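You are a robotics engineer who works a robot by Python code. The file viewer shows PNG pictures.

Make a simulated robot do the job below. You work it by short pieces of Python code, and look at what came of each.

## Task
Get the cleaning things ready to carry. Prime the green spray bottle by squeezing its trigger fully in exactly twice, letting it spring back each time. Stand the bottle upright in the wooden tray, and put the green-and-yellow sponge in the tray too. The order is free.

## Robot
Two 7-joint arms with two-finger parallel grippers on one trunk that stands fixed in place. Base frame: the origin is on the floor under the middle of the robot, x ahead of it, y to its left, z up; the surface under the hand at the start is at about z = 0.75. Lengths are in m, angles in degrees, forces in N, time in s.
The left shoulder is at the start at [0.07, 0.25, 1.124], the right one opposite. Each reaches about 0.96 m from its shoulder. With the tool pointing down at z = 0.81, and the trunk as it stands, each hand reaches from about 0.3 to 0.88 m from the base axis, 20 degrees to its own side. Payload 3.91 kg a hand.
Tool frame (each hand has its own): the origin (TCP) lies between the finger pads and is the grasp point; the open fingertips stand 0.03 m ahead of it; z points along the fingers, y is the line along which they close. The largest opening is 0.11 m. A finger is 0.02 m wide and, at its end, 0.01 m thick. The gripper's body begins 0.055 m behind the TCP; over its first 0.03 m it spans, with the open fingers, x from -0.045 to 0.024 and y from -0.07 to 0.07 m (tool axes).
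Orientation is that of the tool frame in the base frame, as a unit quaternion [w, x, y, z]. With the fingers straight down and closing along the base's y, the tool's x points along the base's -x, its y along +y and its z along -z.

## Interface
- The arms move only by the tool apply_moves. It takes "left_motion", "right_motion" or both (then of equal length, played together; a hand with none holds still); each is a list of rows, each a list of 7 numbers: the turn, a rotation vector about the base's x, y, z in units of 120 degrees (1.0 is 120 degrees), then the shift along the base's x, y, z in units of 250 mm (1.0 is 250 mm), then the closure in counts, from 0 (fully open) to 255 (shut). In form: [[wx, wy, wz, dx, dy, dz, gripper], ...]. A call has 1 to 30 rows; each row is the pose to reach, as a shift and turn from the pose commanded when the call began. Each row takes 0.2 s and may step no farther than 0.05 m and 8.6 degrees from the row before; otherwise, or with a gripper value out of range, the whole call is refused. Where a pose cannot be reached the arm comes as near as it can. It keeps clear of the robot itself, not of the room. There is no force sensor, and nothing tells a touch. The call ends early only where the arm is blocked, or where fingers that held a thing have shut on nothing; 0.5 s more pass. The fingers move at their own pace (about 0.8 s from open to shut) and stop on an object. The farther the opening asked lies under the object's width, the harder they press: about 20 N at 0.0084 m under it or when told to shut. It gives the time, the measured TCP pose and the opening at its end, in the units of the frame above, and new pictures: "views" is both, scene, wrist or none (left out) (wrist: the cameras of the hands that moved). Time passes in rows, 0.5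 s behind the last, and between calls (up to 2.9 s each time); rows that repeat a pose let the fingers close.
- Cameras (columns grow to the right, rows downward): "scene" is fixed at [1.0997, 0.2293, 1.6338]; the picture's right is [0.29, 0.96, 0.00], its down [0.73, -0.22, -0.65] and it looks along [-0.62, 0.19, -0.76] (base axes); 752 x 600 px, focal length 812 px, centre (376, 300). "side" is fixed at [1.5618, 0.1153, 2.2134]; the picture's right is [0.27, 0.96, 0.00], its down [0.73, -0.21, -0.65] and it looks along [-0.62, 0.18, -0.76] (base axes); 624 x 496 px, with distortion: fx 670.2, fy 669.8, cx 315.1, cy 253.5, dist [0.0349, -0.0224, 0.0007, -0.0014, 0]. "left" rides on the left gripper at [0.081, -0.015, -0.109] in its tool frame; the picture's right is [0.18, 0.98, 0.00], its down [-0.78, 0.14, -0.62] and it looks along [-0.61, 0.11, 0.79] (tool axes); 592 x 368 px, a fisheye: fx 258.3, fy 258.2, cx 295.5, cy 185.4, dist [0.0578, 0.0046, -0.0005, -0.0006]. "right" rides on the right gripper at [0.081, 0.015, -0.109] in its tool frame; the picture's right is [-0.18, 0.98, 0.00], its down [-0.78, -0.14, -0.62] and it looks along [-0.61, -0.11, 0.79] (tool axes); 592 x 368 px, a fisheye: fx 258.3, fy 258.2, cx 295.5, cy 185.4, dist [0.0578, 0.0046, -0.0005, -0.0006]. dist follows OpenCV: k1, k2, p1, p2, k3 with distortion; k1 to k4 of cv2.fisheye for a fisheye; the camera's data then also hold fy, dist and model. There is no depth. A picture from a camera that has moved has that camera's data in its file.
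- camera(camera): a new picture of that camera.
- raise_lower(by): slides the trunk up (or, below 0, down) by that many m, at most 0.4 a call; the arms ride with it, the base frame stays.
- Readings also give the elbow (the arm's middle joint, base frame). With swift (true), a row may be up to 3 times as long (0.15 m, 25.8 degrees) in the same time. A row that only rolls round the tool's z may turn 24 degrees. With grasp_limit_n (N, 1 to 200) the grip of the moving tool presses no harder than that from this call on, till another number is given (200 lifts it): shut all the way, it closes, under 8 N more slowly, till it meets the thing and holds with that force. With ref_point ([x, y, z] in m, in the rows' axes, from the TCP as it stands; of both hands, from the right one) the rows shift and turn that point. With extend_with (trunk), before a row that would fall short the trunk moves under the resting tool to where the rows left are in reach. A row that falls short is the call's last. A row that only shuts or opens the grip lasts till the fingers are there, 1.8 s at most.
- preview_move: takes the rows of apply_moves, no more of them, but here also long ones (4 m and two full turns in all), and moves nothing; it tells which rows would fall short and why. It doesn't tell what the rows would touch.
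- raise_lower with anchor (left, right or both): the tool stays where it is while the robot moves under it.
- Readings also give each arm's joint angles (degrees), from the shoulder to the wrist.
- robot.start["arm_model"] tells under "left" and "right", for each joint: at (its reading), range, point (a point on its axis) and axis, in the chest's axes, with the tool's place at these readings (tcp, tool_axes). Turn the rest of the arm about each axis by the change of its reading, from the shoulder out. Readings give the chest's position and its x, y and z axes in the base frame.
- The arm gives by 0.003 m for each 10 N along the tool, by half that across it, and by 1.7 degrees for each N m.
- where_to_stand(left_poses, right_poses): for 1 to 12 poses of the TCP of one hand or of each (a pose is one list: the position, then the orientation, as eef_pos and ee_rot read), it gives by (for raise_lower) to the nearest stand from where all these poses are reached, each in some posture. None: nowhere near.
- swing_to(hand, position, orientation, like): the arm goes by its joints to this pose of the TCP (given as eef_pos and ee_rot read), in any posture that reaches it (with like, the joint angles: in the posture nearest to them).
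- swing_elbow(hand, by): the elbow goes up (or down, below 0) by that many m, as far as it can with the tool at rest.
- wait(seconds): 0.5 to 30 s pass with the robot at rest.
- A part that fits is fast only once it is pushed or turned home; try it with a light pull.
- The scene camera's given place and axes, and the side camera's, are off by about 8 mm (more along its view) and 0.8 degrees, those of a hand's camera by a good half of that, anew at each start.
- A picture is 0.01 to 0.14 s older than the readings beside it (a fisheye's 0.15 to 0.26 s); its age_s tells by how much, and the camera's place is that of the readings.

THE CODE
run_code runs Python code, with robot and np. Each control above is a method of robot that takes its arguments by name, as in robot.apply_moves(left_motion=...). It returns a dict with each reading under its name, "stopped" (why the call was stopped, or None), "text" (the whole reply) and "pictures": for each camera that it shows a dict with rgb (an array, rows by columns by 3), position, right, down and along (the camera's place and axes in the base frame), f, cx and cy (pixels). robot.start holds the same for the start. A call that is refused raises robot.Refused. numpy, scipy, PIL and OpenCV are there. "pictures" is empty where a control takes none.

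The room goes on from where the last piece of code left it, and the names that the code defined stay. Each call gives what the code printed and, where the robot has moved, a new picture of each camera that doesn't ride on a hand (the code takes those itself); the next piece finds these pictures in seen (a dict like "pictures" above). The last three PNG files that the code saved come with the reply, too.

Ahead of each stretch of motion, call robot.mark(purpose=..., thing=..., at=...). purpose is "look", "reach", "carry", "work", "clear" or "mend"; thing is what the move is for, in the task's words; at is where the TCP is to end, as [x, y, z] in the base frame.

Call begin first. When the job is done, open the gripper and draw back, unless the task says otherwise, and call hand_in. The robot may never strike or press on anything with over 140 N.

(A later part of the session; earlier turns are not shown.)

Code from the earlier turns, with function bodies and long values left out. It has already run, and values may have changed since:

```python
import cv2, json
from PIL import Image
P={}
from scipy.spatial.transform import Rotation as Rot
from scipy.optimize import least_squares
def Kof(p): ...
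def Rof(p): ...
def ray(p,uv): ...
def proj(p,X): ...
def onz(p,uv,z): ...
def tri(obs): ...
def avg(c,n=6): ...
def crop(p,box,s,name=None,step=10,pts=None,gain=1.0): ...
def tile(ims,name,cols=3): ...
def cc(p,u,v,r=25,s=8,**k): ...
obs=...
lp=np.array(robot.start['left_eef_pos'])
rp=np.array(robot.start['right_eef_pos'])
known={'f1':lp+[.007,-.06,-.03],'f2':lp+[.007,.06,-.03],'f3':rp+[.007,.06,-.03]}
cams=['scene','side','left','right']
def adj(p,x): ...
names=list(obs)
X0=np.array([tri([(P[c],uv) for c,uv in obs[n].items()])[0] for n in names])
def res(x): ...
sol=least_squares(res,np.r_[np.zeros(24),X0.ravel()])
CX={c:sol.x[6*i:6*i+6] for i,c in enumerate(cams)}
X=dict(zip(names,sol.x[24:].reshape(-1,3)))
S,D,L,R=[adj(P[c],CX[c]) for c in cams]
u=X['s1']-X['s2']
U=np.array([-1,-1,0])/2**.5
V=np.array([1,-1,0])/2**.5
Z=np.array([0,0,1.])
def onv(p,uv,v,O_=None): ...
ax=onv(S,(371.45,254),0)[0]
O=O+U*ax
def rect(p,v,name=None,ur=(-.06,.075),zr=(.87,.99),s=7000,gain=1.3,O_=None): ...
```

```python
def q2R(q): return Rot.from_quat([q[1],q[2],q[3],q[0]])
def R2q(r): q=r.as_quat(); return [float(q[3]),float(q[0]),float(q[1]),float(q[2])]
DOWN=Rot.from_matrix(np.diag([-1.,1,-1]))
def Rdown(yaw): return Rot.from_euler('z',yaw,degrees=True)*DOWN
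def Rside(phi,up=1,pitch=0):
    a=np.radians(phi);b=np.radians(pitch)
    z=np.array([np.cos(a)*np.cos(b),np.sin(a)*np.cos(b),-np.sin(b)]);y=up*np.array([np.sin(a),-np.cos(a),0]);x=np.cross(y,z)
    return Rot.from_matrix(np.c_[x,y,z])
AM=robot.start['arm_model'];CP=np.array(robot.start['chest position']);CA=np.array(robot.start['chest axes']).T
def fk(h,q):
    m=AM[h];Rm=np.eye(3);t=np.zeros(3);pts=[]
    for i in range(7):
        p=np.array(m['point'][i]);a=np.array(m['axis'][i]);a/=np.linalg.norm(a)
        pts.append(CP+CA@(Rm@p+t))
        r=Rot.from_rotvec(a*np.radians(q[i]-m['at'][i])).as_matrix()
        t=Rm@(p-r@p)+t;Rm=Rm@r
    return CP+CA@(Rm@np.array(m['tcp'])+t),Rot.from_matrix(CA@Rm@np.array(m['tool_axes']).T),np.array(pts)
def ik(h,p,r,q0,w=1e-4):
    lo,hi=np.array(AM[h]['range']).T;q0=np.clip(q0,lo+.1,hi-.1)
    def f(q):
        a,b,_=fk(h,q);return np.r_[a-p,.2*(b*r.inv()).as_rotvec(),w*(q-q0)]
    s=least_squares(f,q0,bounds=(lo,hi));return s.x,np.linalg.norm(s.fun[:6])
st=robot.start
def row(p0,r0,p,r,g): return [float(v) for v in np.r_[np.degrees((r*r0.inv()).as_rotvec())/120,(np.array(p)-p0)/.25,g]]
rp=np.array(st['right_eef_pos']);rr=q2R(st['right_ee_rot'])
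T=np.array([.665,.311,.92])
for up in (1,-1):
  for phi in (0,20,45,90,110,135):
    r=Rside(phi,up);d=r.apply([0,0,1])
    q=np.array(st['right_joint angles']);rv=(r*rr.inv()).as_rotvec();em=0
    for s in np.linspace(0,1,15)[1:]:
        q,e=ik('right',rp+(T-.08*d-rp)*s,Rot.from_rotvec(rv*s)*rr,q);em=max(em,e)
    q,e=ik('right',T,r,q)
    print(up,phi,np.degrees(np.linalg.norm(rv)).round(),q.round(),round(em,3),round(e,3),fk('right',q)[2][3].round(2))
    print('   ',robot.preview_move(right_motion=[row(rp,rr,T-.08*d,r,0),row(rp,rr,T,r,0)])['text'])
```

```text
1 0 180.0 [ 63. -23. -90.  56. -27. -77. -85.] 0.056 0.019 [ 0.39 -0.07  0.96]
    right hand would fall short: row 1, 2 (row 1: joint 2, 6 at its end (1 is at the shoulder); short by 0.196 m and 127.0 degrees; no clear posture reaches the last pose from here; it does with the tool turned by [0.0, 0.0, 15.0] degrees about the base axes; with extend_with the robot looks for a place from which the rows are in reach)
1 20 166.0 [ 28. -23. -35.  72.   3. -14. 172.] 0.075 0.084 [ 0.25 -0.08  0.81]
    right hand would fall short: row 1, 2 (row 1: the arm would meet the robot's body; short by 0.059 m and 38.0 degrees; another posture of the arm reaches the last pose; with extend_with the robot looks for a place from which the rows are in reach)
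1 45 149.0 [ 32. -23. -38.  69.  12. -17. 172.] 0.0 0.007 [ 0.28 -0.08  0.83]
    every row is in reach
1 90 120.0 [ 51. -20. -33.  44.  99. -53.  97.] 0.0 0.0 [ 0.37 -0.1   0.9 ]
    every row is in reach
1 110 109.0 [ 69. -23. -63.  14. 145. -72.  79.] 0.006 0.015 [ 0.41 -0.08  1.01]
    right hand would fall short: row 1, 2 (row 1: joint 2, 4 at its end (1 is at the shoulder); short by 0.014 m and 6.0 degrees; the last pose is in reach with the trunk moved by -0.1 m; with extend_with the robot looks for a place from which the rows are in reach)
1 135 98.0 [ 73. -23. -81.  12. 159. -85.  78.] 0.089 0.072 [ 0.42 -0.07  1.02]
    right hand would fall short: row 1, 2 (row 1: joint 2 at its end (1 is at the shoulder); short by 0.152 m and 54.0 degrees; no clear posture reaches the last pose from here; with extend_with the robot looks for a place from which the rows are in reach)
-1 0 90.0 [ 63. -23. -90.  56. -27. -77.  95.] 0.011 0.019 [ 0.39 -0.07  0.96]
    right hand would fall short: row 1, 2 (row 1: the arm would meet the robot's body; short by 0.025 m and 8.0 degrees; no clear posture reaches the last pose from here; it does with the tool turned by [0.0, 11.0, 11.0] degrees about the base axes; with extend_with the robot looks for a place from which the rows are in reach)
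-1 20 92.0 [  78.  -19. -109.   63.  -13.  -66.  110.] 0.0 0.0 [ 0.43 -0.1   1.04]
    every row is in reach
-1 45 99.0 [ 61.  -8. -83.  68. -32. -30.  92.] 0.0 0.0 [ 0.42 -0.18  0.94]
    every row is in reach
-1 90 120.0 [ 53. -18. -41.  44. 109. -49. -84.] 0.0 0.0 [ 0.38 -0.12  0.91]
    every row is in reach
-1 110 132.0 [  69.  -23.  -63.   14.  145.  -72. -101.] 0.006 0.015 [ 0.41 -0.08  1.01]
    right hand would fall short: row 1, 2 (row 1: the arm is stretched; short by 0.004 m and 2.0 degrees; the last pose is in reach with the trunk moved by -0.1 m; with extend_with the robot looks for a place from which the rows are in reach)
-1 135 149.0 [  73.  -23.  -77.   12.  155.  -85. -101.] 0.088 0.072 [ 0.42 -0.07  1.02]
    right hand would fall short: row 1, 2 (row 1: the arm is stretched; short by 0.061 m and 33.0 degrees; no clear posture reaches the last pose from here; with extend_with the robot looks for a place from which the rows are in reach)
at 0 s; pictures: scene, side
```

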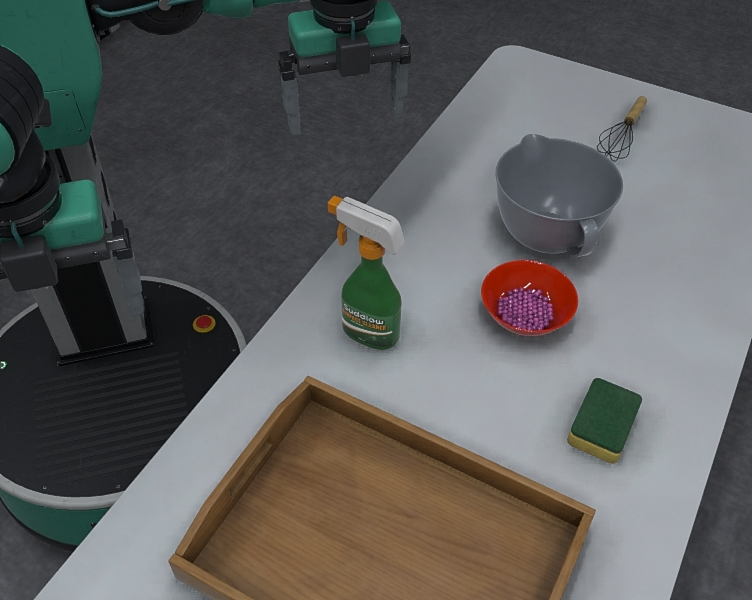

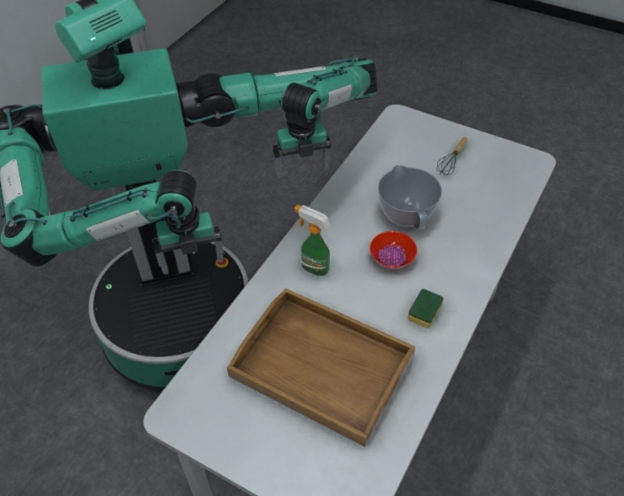

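```python
from scipy.spatial.transform import Slerp
from scipy.ndimage import gaussian_filter1d
cur={h:[np.array(st[h+'_eef_pos']),q2R(st[h+'_ee_rot']),0.] for h in('left','right')}
def cnt(w): return 255*(1-w/.11)
def path(h,wps,n=None,v=.035,w=7.,rnd=.015):
    ps=[cur[h][0]]+[np.array(a[0],float) for a in wps];rs=[cur[h][1]]+[a[1] for a in wps];gs=[cur[h][2]]+[a[2] for a in wps]
    c=[max(np.linalg.norm(ps[i+1]-ps[i])/v,np.degrees((rs[i+1]*rs[i].inv()).magnitude())/w,1e-3) for i in range(len(wps))]
    t=np.r_[0,np.cumsum(c)]
    if n is None: n=int(np.ceil(t[-1]))+2
    sp=np.ones(n)
    if n>=4: sp[0]=.4;sp[1]=.8;sp[-1]=.3;sp[-2]=.7
    elif n==3: sp[0]=.7;sp[-1]=.5
    s=np.clip(np.cumsum(sp)/sp.sum()*t[-1],0,t[-1])
    td=np.linspace(0,t[-1],400);pd=np.array([np.interp(td,t,np.array(ps)[:,k]) for k in range(3)]).T
    if len(wps)>1 and rnd>0:
        ext=np.r_[2*pd[0]-pd[:0:-1],pd,2*pd[-1]-pd[-2::-1]]
        pd=gaussian_filter1d(ext,rnd/v/(td[1]),axis=0)[399:799]
    sl=Slerp(t,Rot.concatenate(rs))
    return [(np.array([np.interp(x,td,pd[:,k]) for k in range(3)]),sl(x),float(np.interp(x,t,gs))) for x in s]
def rows(h,tr): return [row(cur[h][0],cur[h][1],p,r,round(g)) for p,r,g in tr]
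def go(left=None,right=None,preview=False,**kw):
    global last
    tr={h:list(t) for h,t in(('left',left),('right',right)) if t}
    n=max(len(t) for t in tr.values())
    for h in tr: tr[h]+=[tr[h][-1]]*(n-len(tr[h]))
    a={h+'_motion':rows(h,t) for h,t in tr.items()}
    if preview: print(n,robot.preview_move(**a)['text']);return
    last=robot.apply_moves(**a,**kw)
    for h,t in tr.items():
        cur[h]=list(t[-1])
        e=np.array(last[h+'_eef_pos'])-cur[h][0];er=np.degrees((q2R(last[h+'_ee_rot'])*cur[h][1].inv()).as_rotvec())
        print(h,last[h+'_eef_pos'],'err',e.round(4),er.round(2),'gap',last[h+'_finger_gap'],last[h+'_joint angles'],last[h+'_elbow'])
    print('t',last['time'],'stopped',last['stopped'])
    if last['stopped']: print(last['text'])
    return last
Gp=O+U*.001+Z*.970
tr=path('left',[(Gp+Z*.055,Rdown(45),cnt(.065))])
go(left=tr,preview=True)
robot.mark(purpose='reach',thing='green spray bottle',at=Gp.tolist())
go(left=tr)
L2r=avg('left');L2=adj(L2r,CX['left'])
print(proj(L2,[X['s1'],X['s2'],X['n1'],X['n2']]))
crop(L2,(200,0,400,200),5,'a.png',step=20,pts=[X['s1'],X['s2'],X['n1'],X['n2']])
```

```text
9 every row is in reach
left [0.4084, 0.4344, 1.0273] err [-0.0005 -0.0024  0.0023] [ 0.06  0.15 -0.18] gap 0.0639 [-9.8, 100.1, 20.5, 124.9, 104.0, -92.9, 82.7] [0.1027, 0.6429, 1.1939]
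t 3.1 stopped None
[[299.89567354  80.86882111]
 [284.06715791 165.13102522]
 [293.72940415  52.2736054 ]
 [316.58244328  56.6900305 ]]
at 3 s; pictures: scene, side, a.png
```

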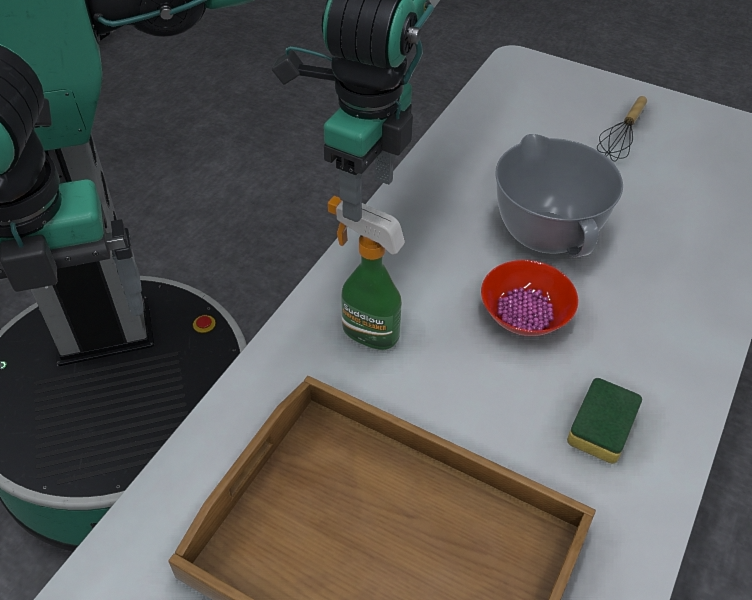

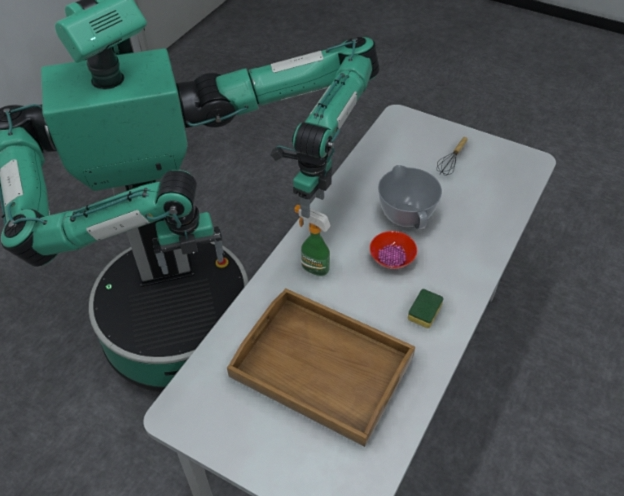

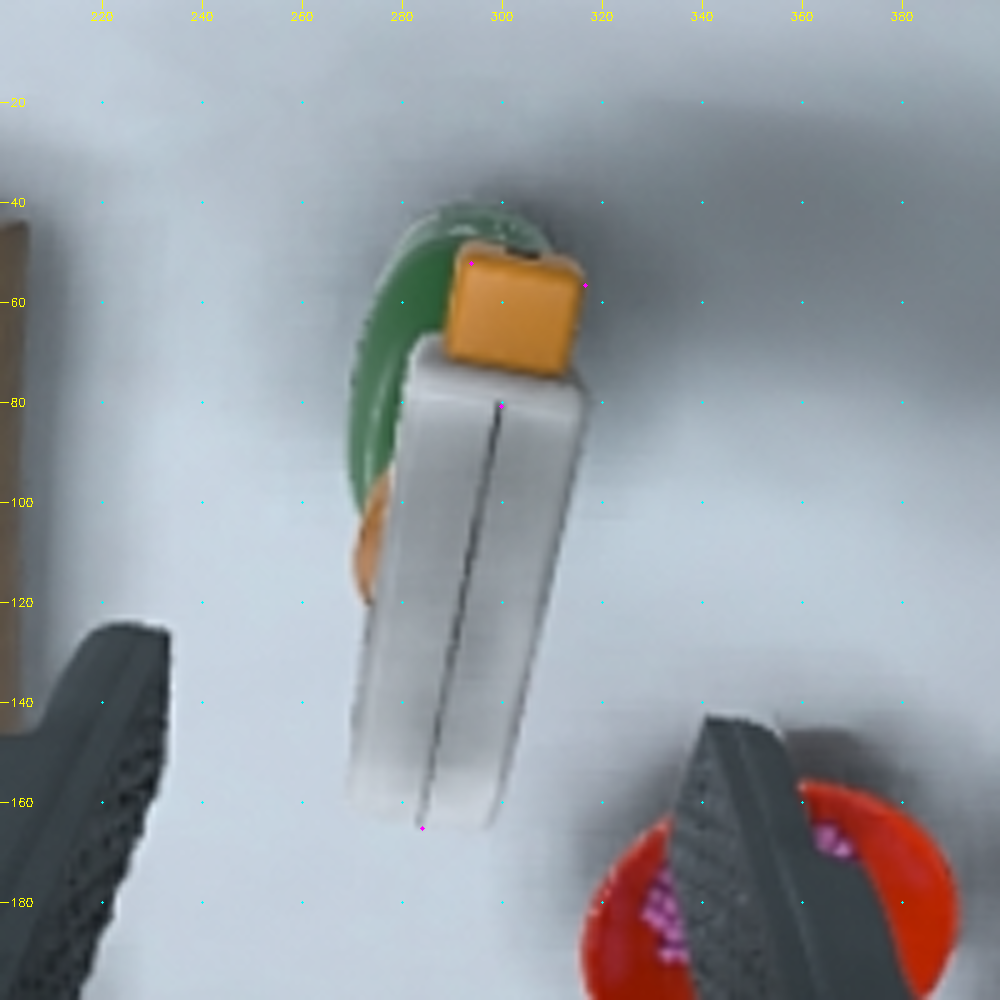

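```python
r=robot.camera(camera='left');print(r['text'])
def intool(p,uv,tp,tr_,z=.03):
    d=tr_.inv().apply(ray(p,uv));o=tr_.inv().apply(p['position']-tp);return (o+d*(z-o[2])/d[2]).round(4)
tp=np.array(last['left_eef_pos']);tq=q2R(last['left_ee_rot'])
print(tq.inv().apply(L2r['position']-tp), L2r['position'])
for uv in[(233.5,126),(340.8,143)]: print(intool(L2,uv,tp,tq),intool(L2r,uv,tp,tq))
print(last['text'])
```

```text
taken
[ 0.08110525 -0.01468295 -0.10885063] [0.3615 0.3667 1.1362]
[ 0.0097 -0.0344  0.03  ] [ 0.0119 -0.0394  0.03  ]
[0.0094 0.0316 0.03  ] [0.0118 0.0262 0.03  ]
time: 3.1
left_eef_pos: [0.4084, 0.4344, 1.0273]
left_ee_rot: [-0.001, -0.381, 0.924, 0.001]
left_finger_gap: 0.0639
left_joint angles: [-9.8, 100.1, 20.5, 124.9, 104.0, -92.9, 82.7]
left_elbow: [0.1027, 0.6429, 1.1939]
right_eef_pos: [0.5852, 0.1099, 1.1114]
right_ee_rot: [-0.001, 0.0, 1.0, -0.001]
right_finger_gap: 0.11
right_joint angles: [91.9, -3.4, -63.6, 71.4, 82.9, -115.4, 73.6]
right_elbow: [0.4662, -0.2058, 1.1464]
left joints allow a turn about the tool's z of: [250.0, -90.0]
trunk travel left (down, up): [-0.559, 0.381]
chest position: [0.0038, 0.0036, 1.1245]
chest axes: [[1.0, 0.0, -0.0033], [0.0, 1.0, -0.0022], [0.0033, 0.0022, 1.0]]
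at 3 s; pictures: none, as the robot has not moved
```

```python
Gt=Gp-V*.0012
Gc=Gt+[.0004,.0018,-.0015]
go(left=path('left',[(Gc,Rdown(45),cnt(.04))],v=.025))
e=np.array(last['left_eef_pos'])-Gt;print(e,e@V)
if abs(e@V)<.002 and not last['stopped']:
    go(left=[(Gc,Rdown(45),cnt(.03)),(Gc,Rdown(45),cnt(.022)),(Gc,Rdown(45),255)])
g0=np.array(last['left_eef_pos']);g0r=q2R(last['left_ee_rot'])
L3=adj(avg('left'),CX['left']);crop(L3,(180,40,420,280),4,'a.png',step=20,pts=[X['s1'],X['s2'],X['n1'],X['n2']])
```

```text
left [0.4075, 0.4366, 0.968] err [-0.001  -0.0028 -0.0005] [ 0.11  0.04 -0.18] gap 0.0391 [-15.1, 95.8, 18.5, 126.6, 96.2, -89.3, 83.1] [0.1013, 0.6466, 1.1624]
t 4.8 stopped None
[-0.00059902 -0.0010423  -0.002     ] 0.0003134416368210383
left [0.4068, 0.4371, 0.9686] err [-0.0017 -0.0023  0.0001] [-0.04  0.11 -0.18] gap 0.0238 [-14.9, 95.6, 18.5, 126.6, 96.3, -89.5, 83.0] [0.1005, 0.6456, 1.1643]
t 6.6 stopped None
at 7 s; pictures: scene, side, a.png
```

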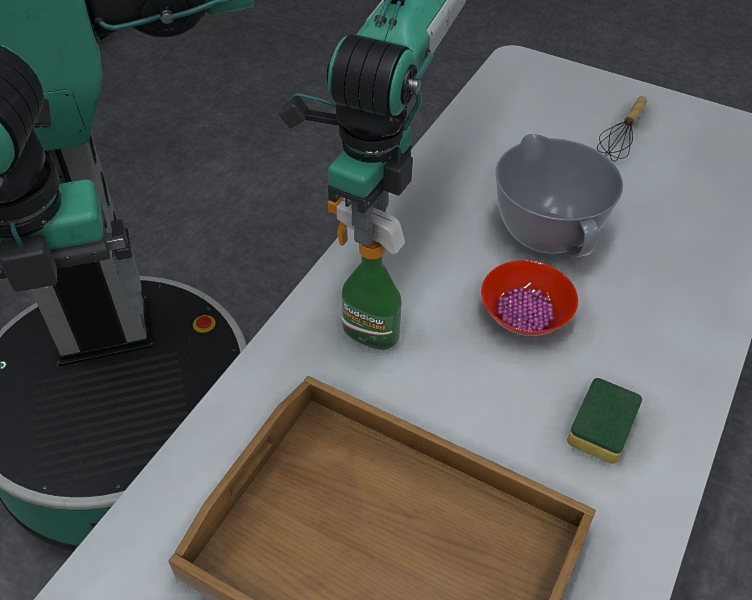

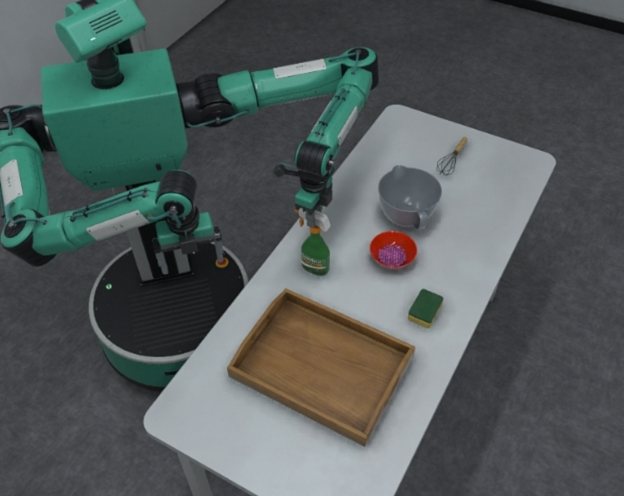

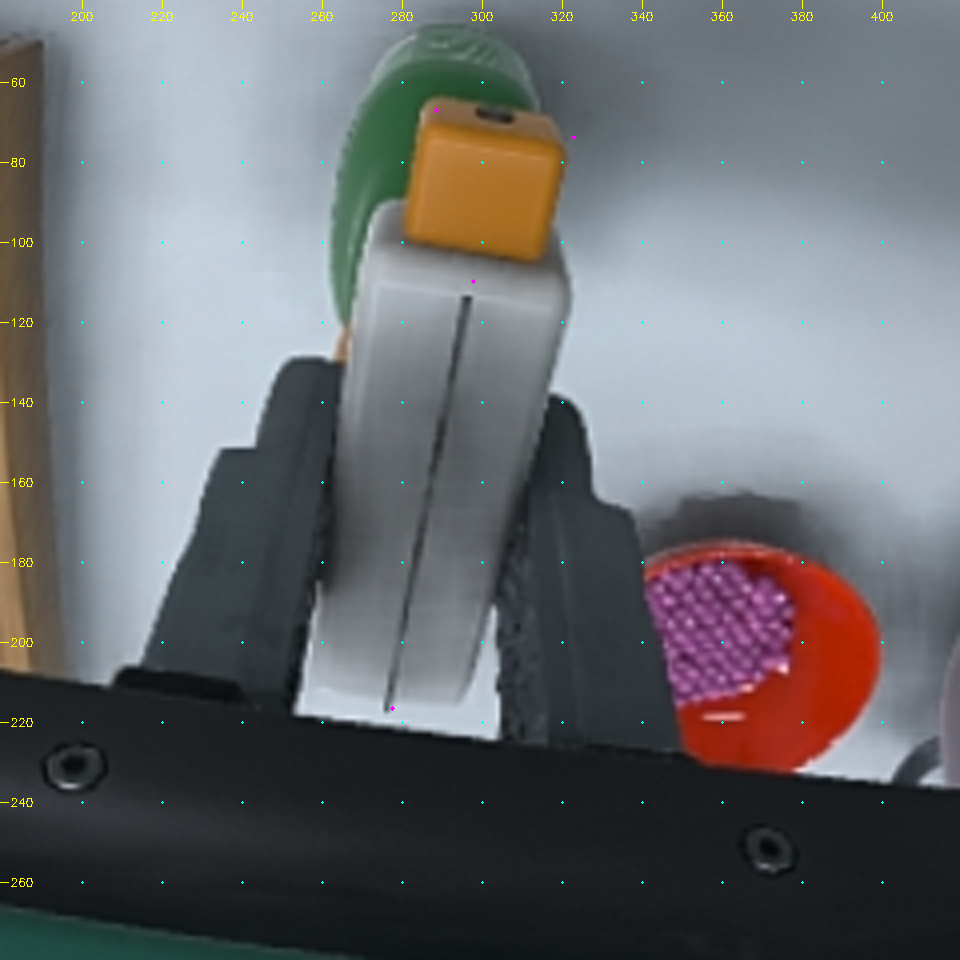

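```python
def zbelow(p,top,uv):
    zs=np.arange(.73,.80,.0002);pr=proj(p,np.c_[np.tile(top[:2],(len(zs),1)),zs]);d=np.linalg.norm(pr-uv,axis=1);return zs[d.argmin()].round(4),d.min().round(2)
zr=X['A'][2]
print(zbelow(S,onz(S,(309,384.3),zr),(310.3,400)), zbelow(R,onz(R,(523.8,127.3),zr),(515,121)),zbelow(D,onz(D,(286,292.3),zr),(286.5,300)), 'table',zbelow(L,X['A'],(230.8,128.3)))
B0=np.array([.665,.305,0])
zc=cur['left'][0][2]
p0=cur['left'][0]
trl=path('left',[(p0+Z*.105,Rdown(45),255),(B0+Z*(zc+.105),Rdown(0),255),(B0+Z*(zc+.03),Rdown(0),255)],v=.024,rnd=.02)
trr=path('right',[((.65,.205,.922),Rside(90),cnt(.09))],n=len(trl))
go(left=trl,right=trr,preview=True)
print(np.array([t[0] for t in trl]).round(3))
```

```text
(np.float64(0.7614), np.float64(0.05)) (np.float64(0.7638), np.float64(0.13)) (np.float64(0.7612), np.float64(0.03)) table (np.float64(0.7542), np.float64(0.18))
22 every row is in reach
[[0.408 0.439 0.978]
 [0.408 0.439 0.996]
 [0.409 0.439 1.02 ]
 [0.409 0.439 1.042]
 [0.413 0.437 1.061]
 [0.425 0.431 1.071]
 [0.443 0.421 1.073]
 [0.464 0.41  1.073]
 [0.484 0.4   1.074]
 [0.505 0.389 1.074]
 [0.526 0.378 1.074]
 [0.546 0.367 1.074]
 [0.567 0.357 1.074]
 [0.587 0.346 1.074]
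 [0.608 0.335 1.073]
 [0.628 0.324 1.073]
 [0.647 0.314 1.071]
 [0.66  0.308 1.063]
 [0.664 0.305 1.044]
 [0.665 0.305 1.022]
 [0.665 0.305 1.005]
 [0.665 0.305 0.999]]
at 7 s; pictures: scene, side
```

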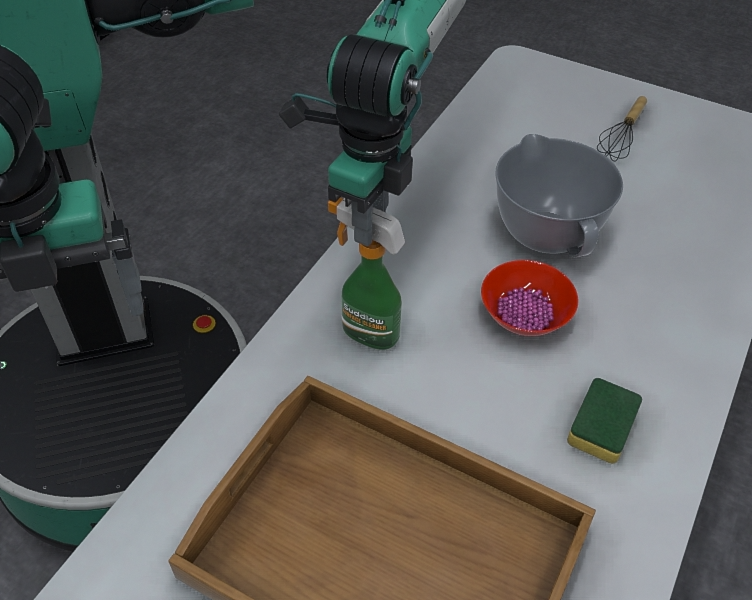

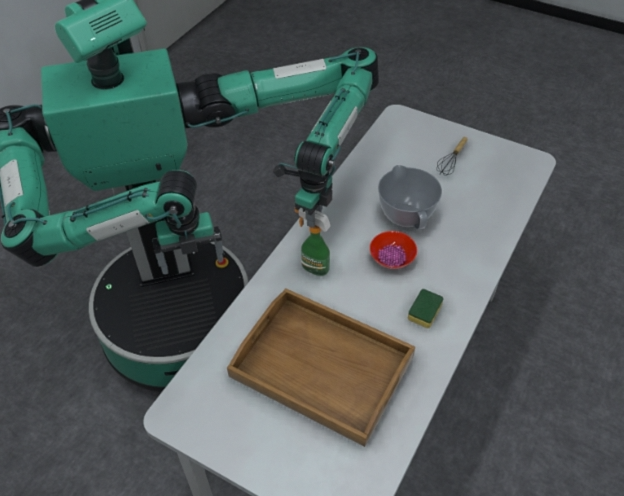

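```python
robot.mark(purpose='carry',thing='green spray bottle',at=[.665,.305,.979])
go(left=path('left',[(p0+Z*.05,Rdown(45),255)],v=.024))
L4=adj(avg('left'),CX['left']);tile([crop(L3,(230,30,370,230),4,step=20),crop(L4,(230,30,370,230),4,step=20)],'a.png',2)
```

```text
left [0.4081, 0.4382, 1.0198] err [-0.0004 -0.0012  0.0013] [-0.04  0.11 -0.18] gap 0.0238 [-10.6, 98.2, 21.1, 125.0, 102.5, -93.8, 82.5] [0.1017, 0.6438, 1.1829]
t 7.9 stopped None
at 8 s; pictures: scene, side, a.png
```

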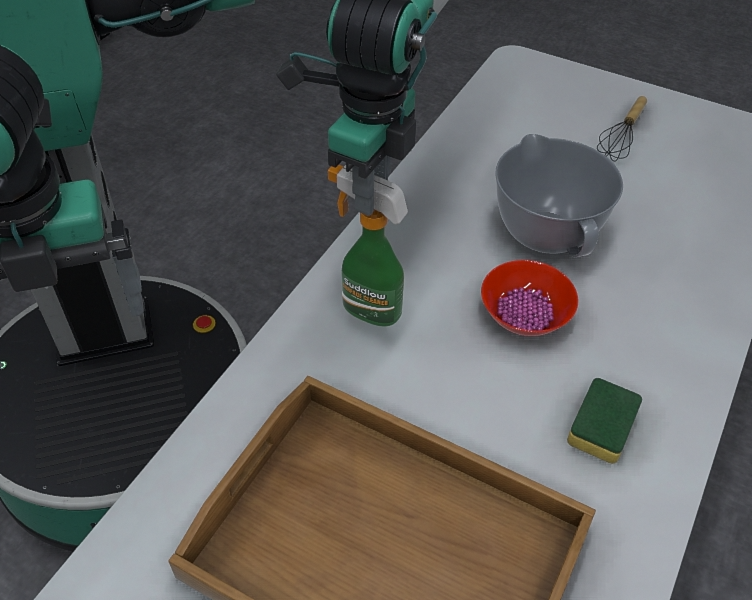

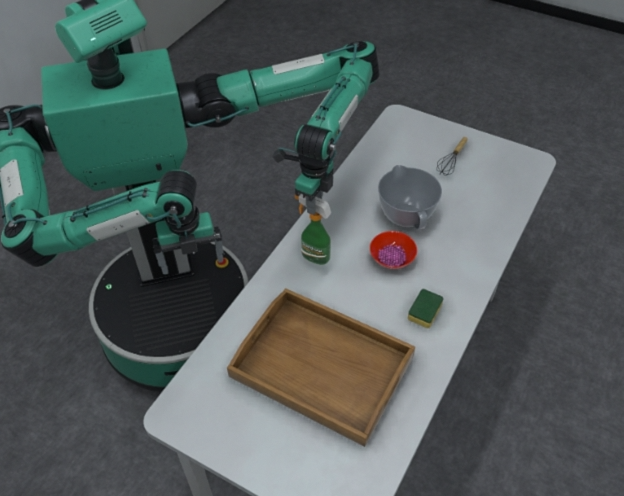

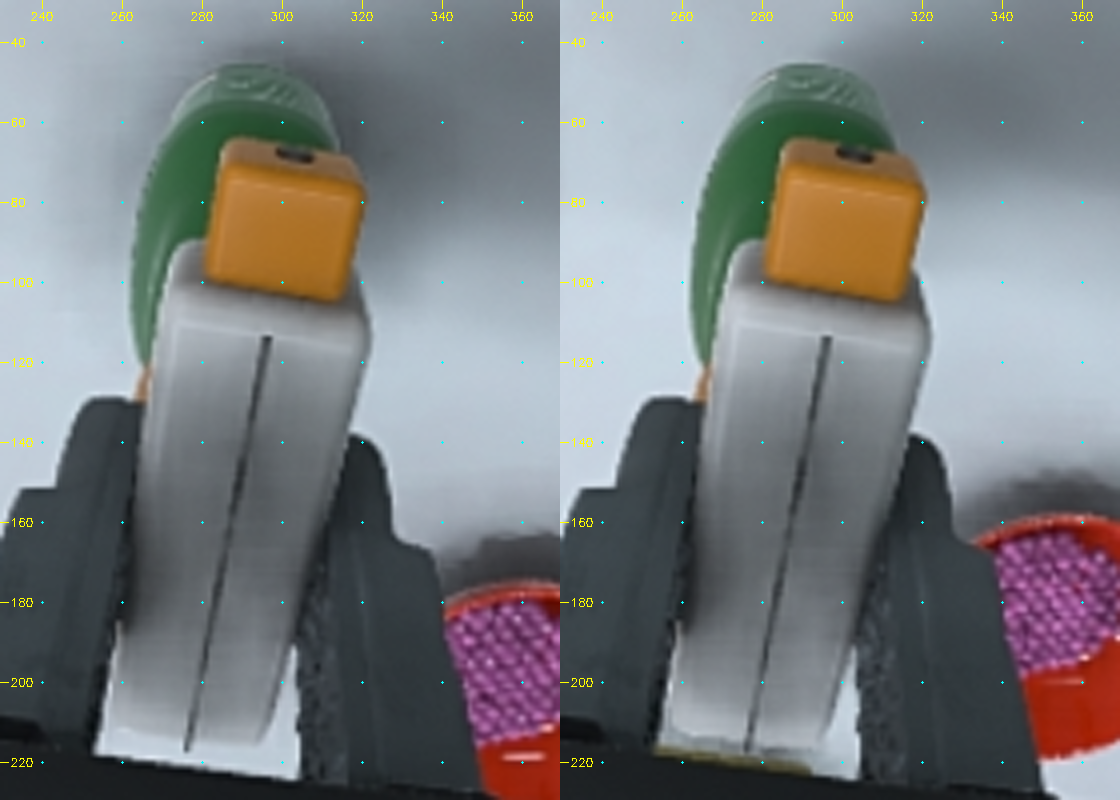

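```python
trl=path('left',[(p0+[.012,-.006,.10],Rdown(43),255),(B0+[-.02,.01,zc+.10],Rdown(0),255),(B0+Z*(zc+.024),Rdown(0),255)],n=20,v=.024,rnd=.02)
trr=path('right',[((.65,.205,.922),Rside(90),cnt(.09))],n=len(trl))
go(left=trl,right=trr)
R2r=avg('right');R2=adj(R2r,CX['right']);crop(R2,(0,0,592,368),2,'a.png',step=40)
Image.fromarray(R2['rgb'][::-1,::-1]).resize((1184,736),Image.LANCZOS).save('b.png')
```

```text
left [0.6663, 0.3021, 0.9918] err [ 0.0013 -0.0029 -0.0007] [ 0.   -0.23  0.  ] gap 0.0238 [-55.9, 143.9, 43.8, 85.1, 120.4, -70.4, 32.5] [0.3514, 0.4753, 1.2999]
right [0.6486, 0.2018, 0.9226] err [-0.0014 -0.0032  0.0006] [-0.06  0.06 -0.17] gap 0.0902 [46.3, -1.1, -44.5, 68.3, 108.6, -48.7, 107.7] [0.3705, -0.2287, 0.8576]
t 13.0 stopped None
at 13 s; pictures: scene, side, a.png, b.png
```

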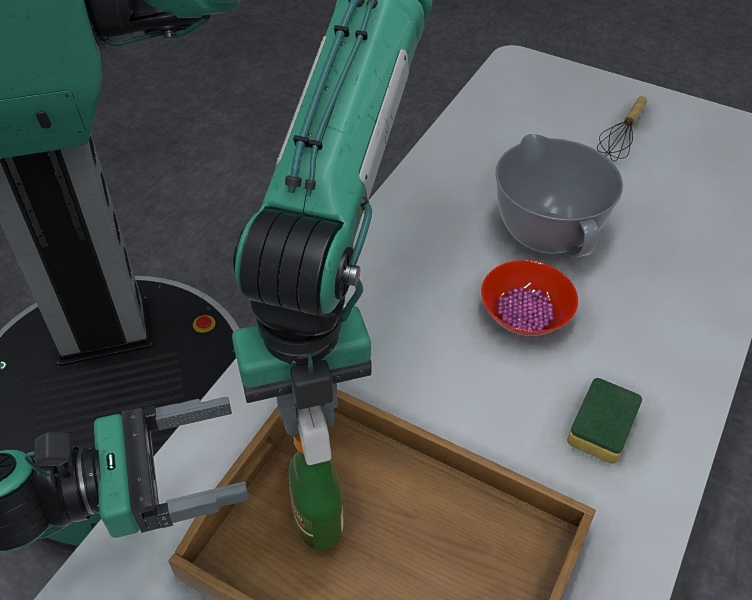

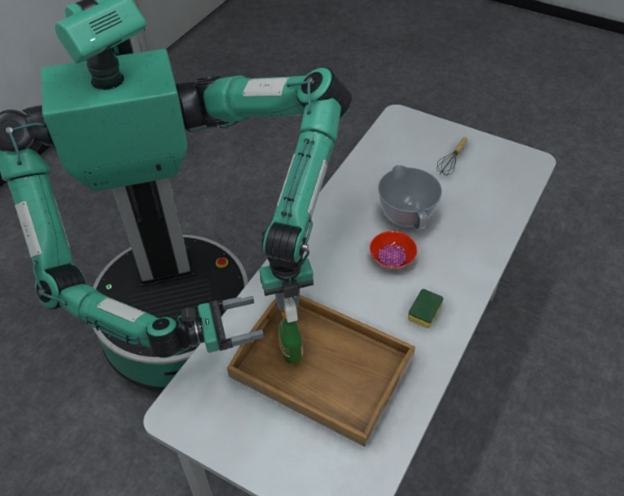

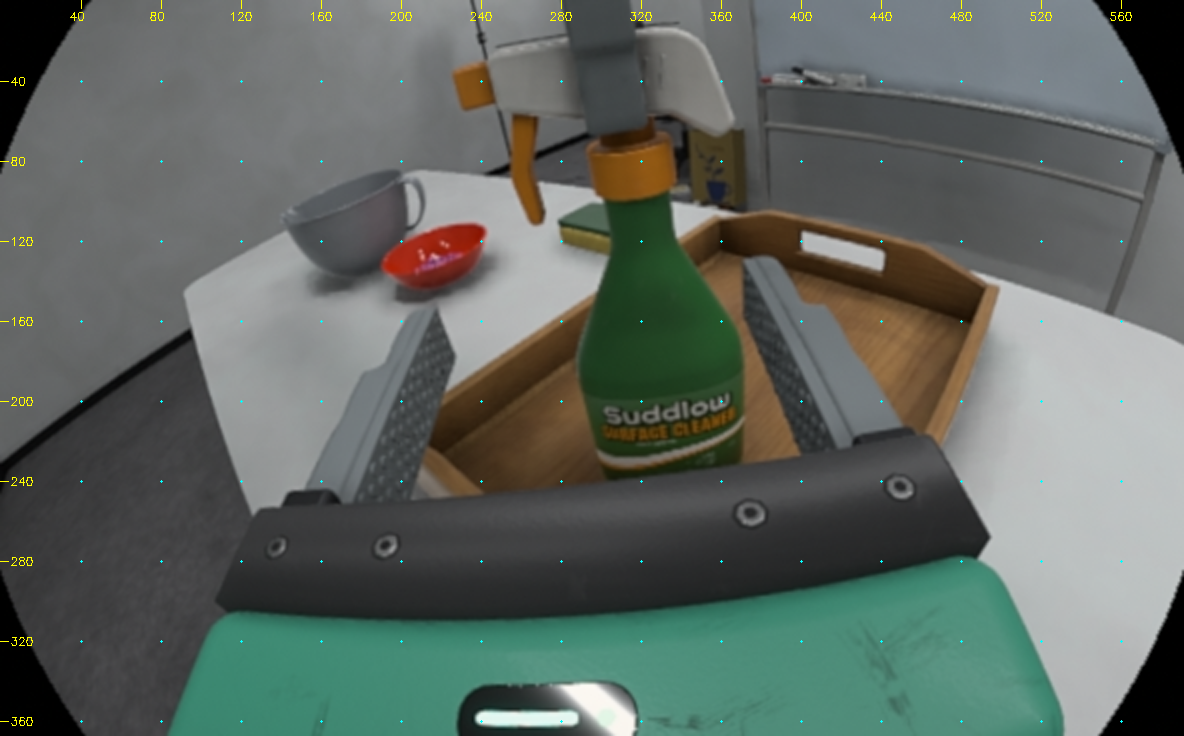

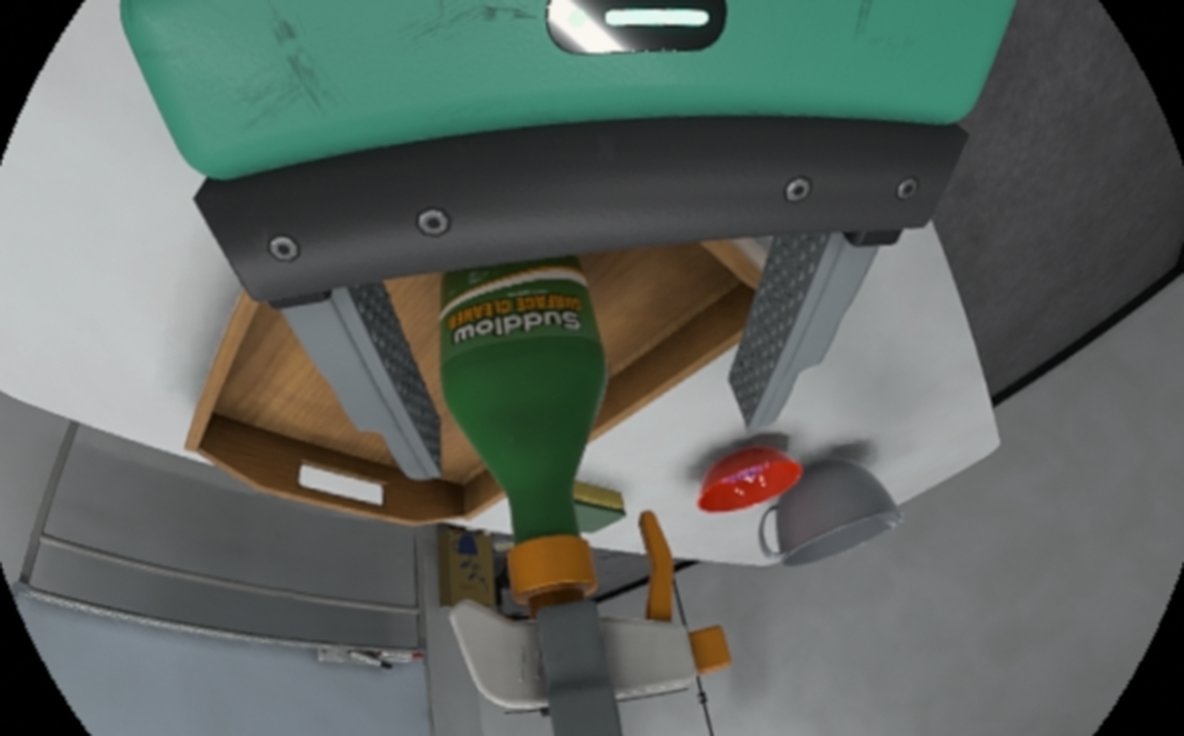

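```python
L5=adj(avg('left'),CX['left'])
go(left=[(B0+Z*(zc+d),Rdown(0),255) for d in(.018,.013,.0105,.0085)])
L6=adj(avg('left'),CX['left']);tile([crop(L5,(230,30,370,230),4,step=20),crop(L6,(230,30,370,230),4,step=20)],'a.png',2)
R3r=avg('right');R3=adj(R3r,CX['right'])
S3=adj(avg('scene'),CX['scene'])
U=np.array([-1.,0,0]);V=np.array([0,-1.,0]);lt=np.array(last['left_eef_pos']);O=np.array([lt[0]+.002,lt[1],0])
tile([rect(R2,0,zr=(.88,1.01),s=5000),rect(R3,0,zr=(.88,1.01),s=5000)],'b.png',2)
crop(S3,(260,440,380,580),6,'c.png',step=20,gain=1.4)
```

```text
left [0.665, 0.3027, 0.9783] err [ 0.     -0.0023  0.0013] [ 0.   -0.23  0.  ] gap 0.0238 [-56.8, 143.8, 43.4, 85.6, 119.8, -69.1, 32.9] [0.3551, 0.4779, 1.2931]
t 14.0 stopped None
at 14 s; pictures: scene, side, a.png, b.png, c.png
```

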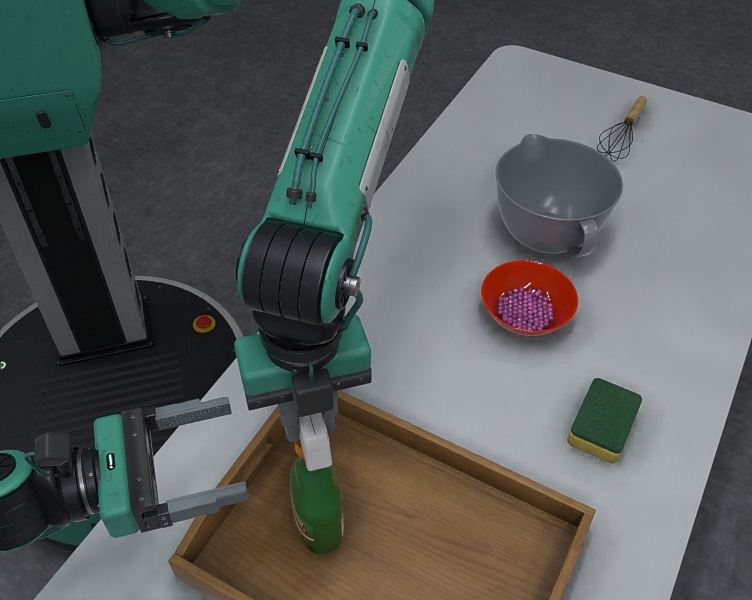

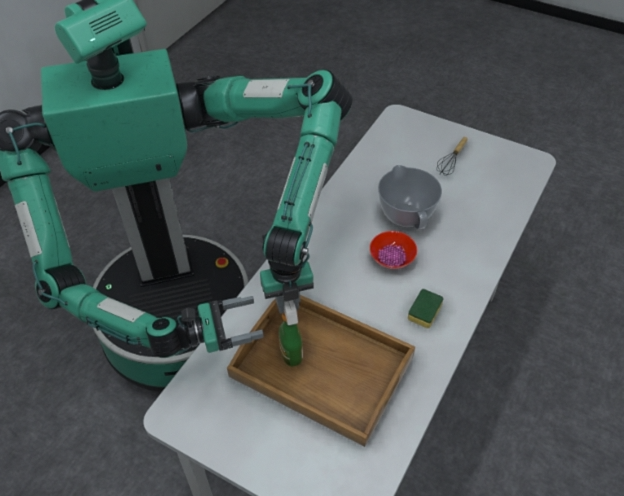

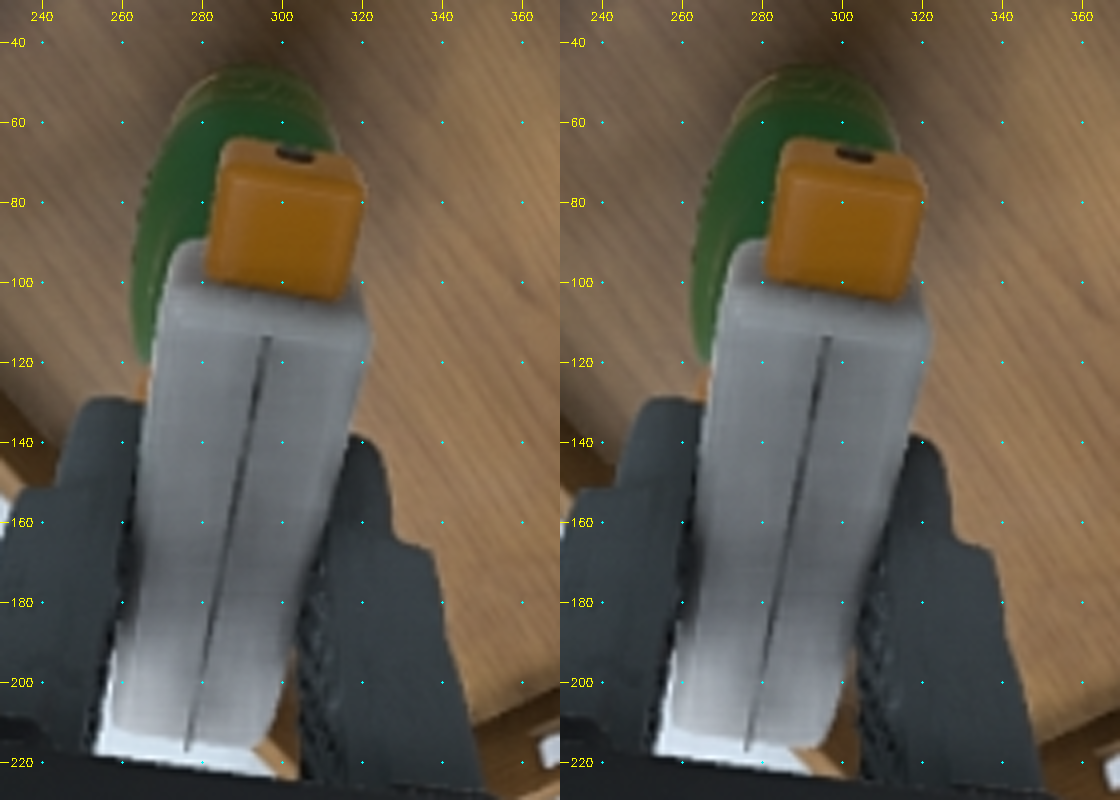

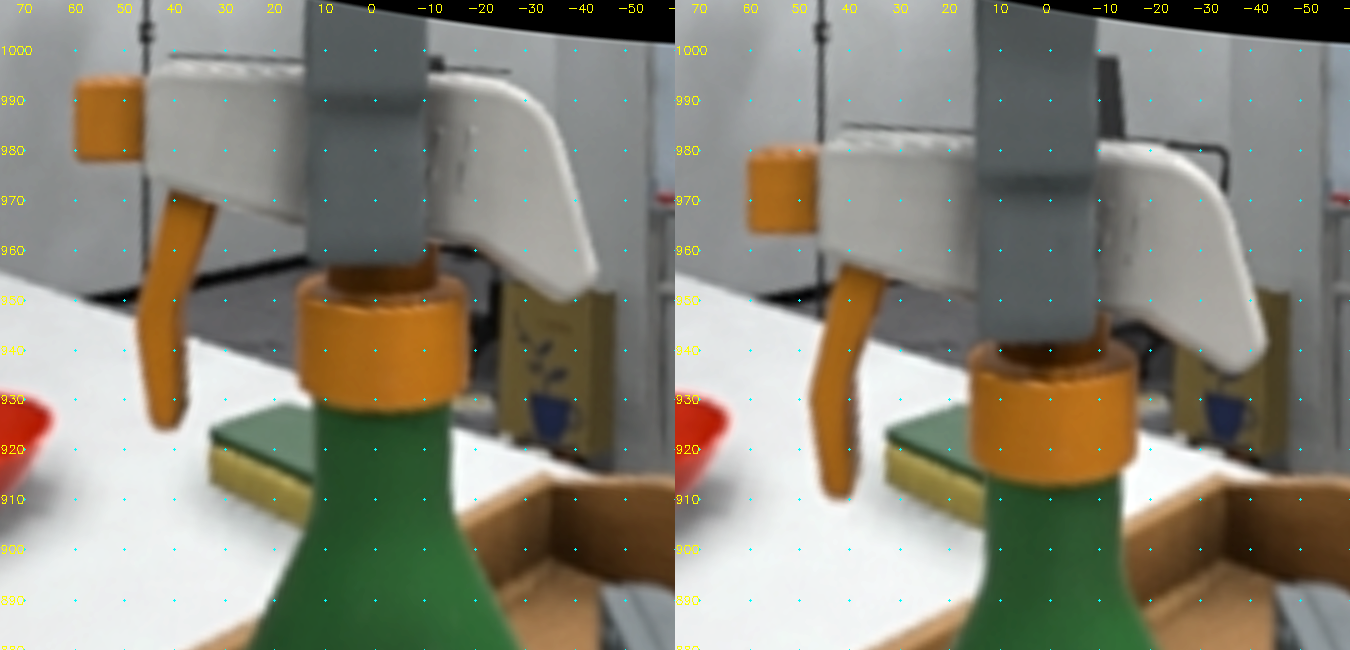

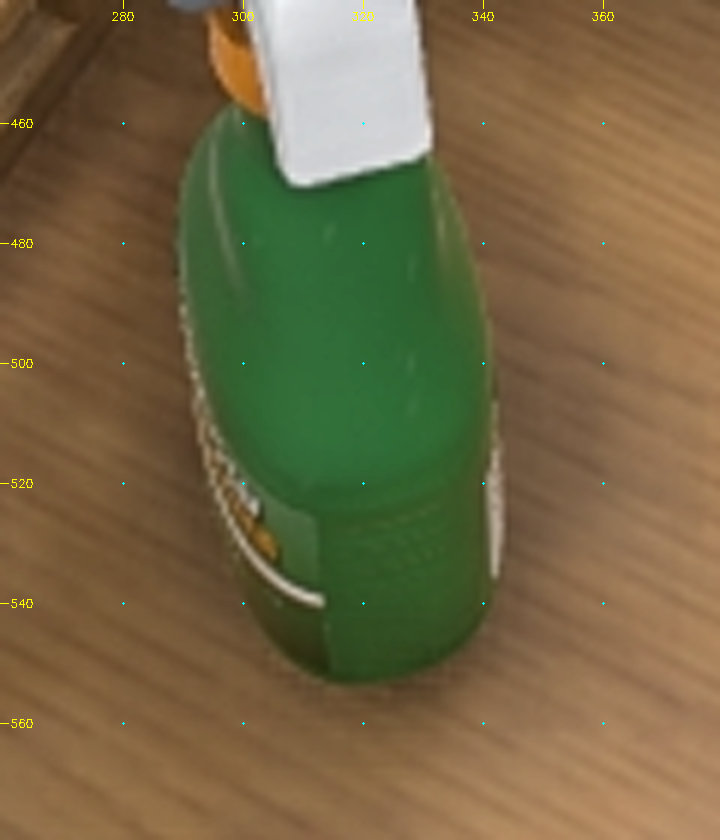

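```python
pb=cur['left'][0].copy()
SP=np.array([.6358,.6777,0]);ys=-45.5
robot.mark(purpose='clear',thing='green spray bottle',at=(pb+Z*.07).tolist())
tr=[(pb,Rdown(0),cnt(.03)),(pb+Z*.002,Rdown(0),cnt(.05)),(pb+Z*.015,Rdown(0),cnt(.06)),(pb+Z*.04,Rdown(0),cnt(.065)),(pb+Z*.065,Rdown(0),cnt(.065))]
go(left=tr)
tr=path('left',[(pb+[0,.10,.07],Rdown(-10),cnt(.075)),(SP+Z*.87,Rdown(ys),cnt(.095))],rnd=.025)
go(left=tr,preview=True)
R4=adj(avg('right'),CX['right'])
tile([rect(R3,0,zr=(.88,1.01),s=5000),rect(R4,0,zr=(.88,1.01),s=5000)],'b.png',2)
```

```text
left [0.6631, 0.3029, 1.0404] err [-0.0019 -0.0021 -0.0016] [-0.23 -0.11 -0.11] gap 0.0645 [-52.1, 143.8, 45.0, 83.7, 122.8, -75.4, 31.2] [0.3387, 0.4752, 1.3162]
t 15.7 stopped None
15 every row is in reach
at 16 s; pictures: scene, side, b.png
```

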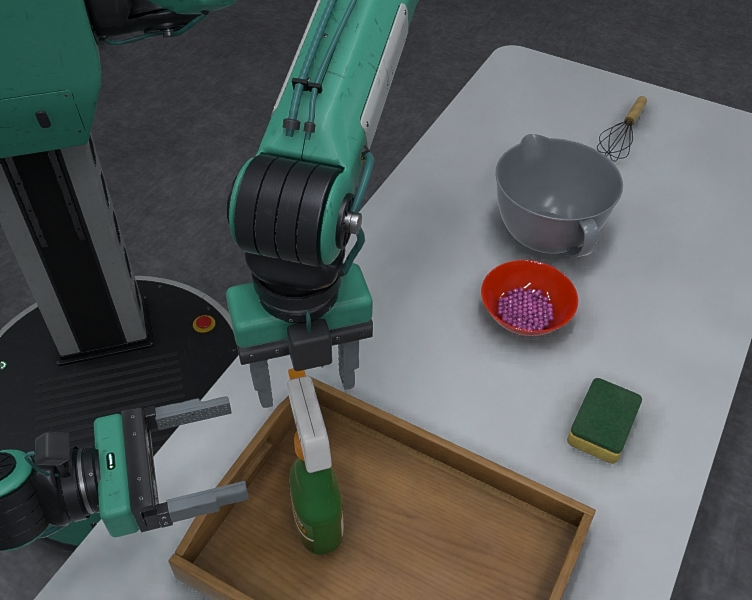

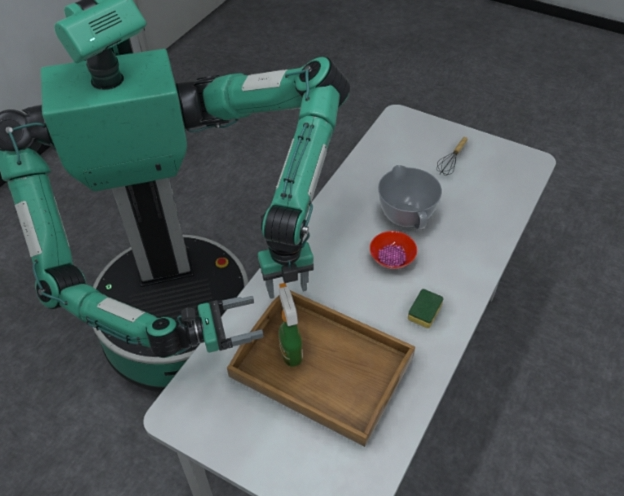

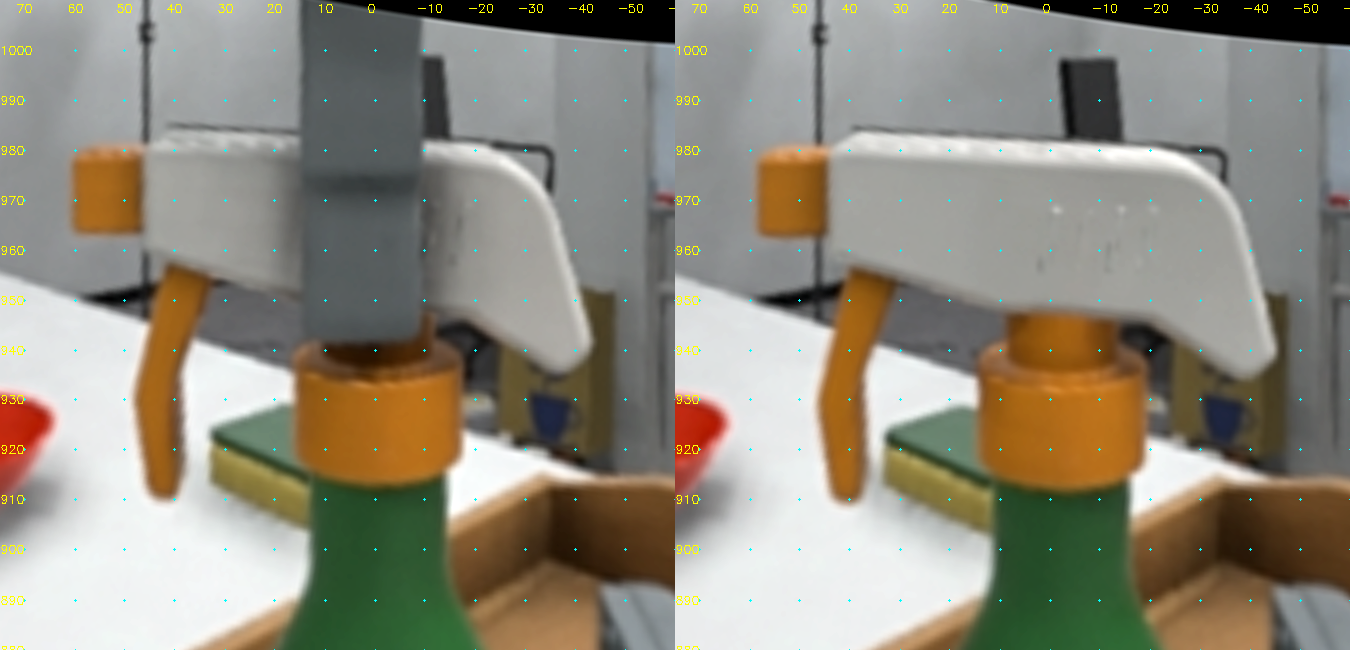

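```python
L7=adj(avg('left'),CX['left']);crop(L7,(220,20,380,200),5,'b.png',step=10)
robot.mark(purpose='reach',thing='green-and-yellow sponge',at=(SP+Z*.786).tolist())
go(left=tr)
L8=adj(avg('left'),CX['left'])
spc=[onz(S,uv,X['sp'][2]) for uv in [(595,375.5),(644,396),(620,452),(569.5,430.5)]]
crop(L8,(160,0,420,220),4,'a.png',step=20,pts=spc)
go(left=path('left',[(SP+Z*.786,Rdown(ys),cnt(.085))]),preview=True)
```

```text
left [0.6372, 0.6771, 0.8709] err [ 0.0014 -0.0006  0.0009] [-0.11  0.04 -0.15] gap 0.0942 [-65.7, 131.2, 16.9, 52.3, 140.9, -63.0, -65.8] [0.3238, 0.5479, 1.2181]
t 19.3 stopped None
5 left hand would fall short: row 2, 3, 4, 5 (row 2: joint 1, 5 at its end (1 is at the shoulder); short by 0.012 m and 0.0 degrees; another posture of the arm reaches the last pose; with extend_with the robot looks for a place from which the rows are in reach)
at 19 s; pictures: scene, side, b.png, a.png
```

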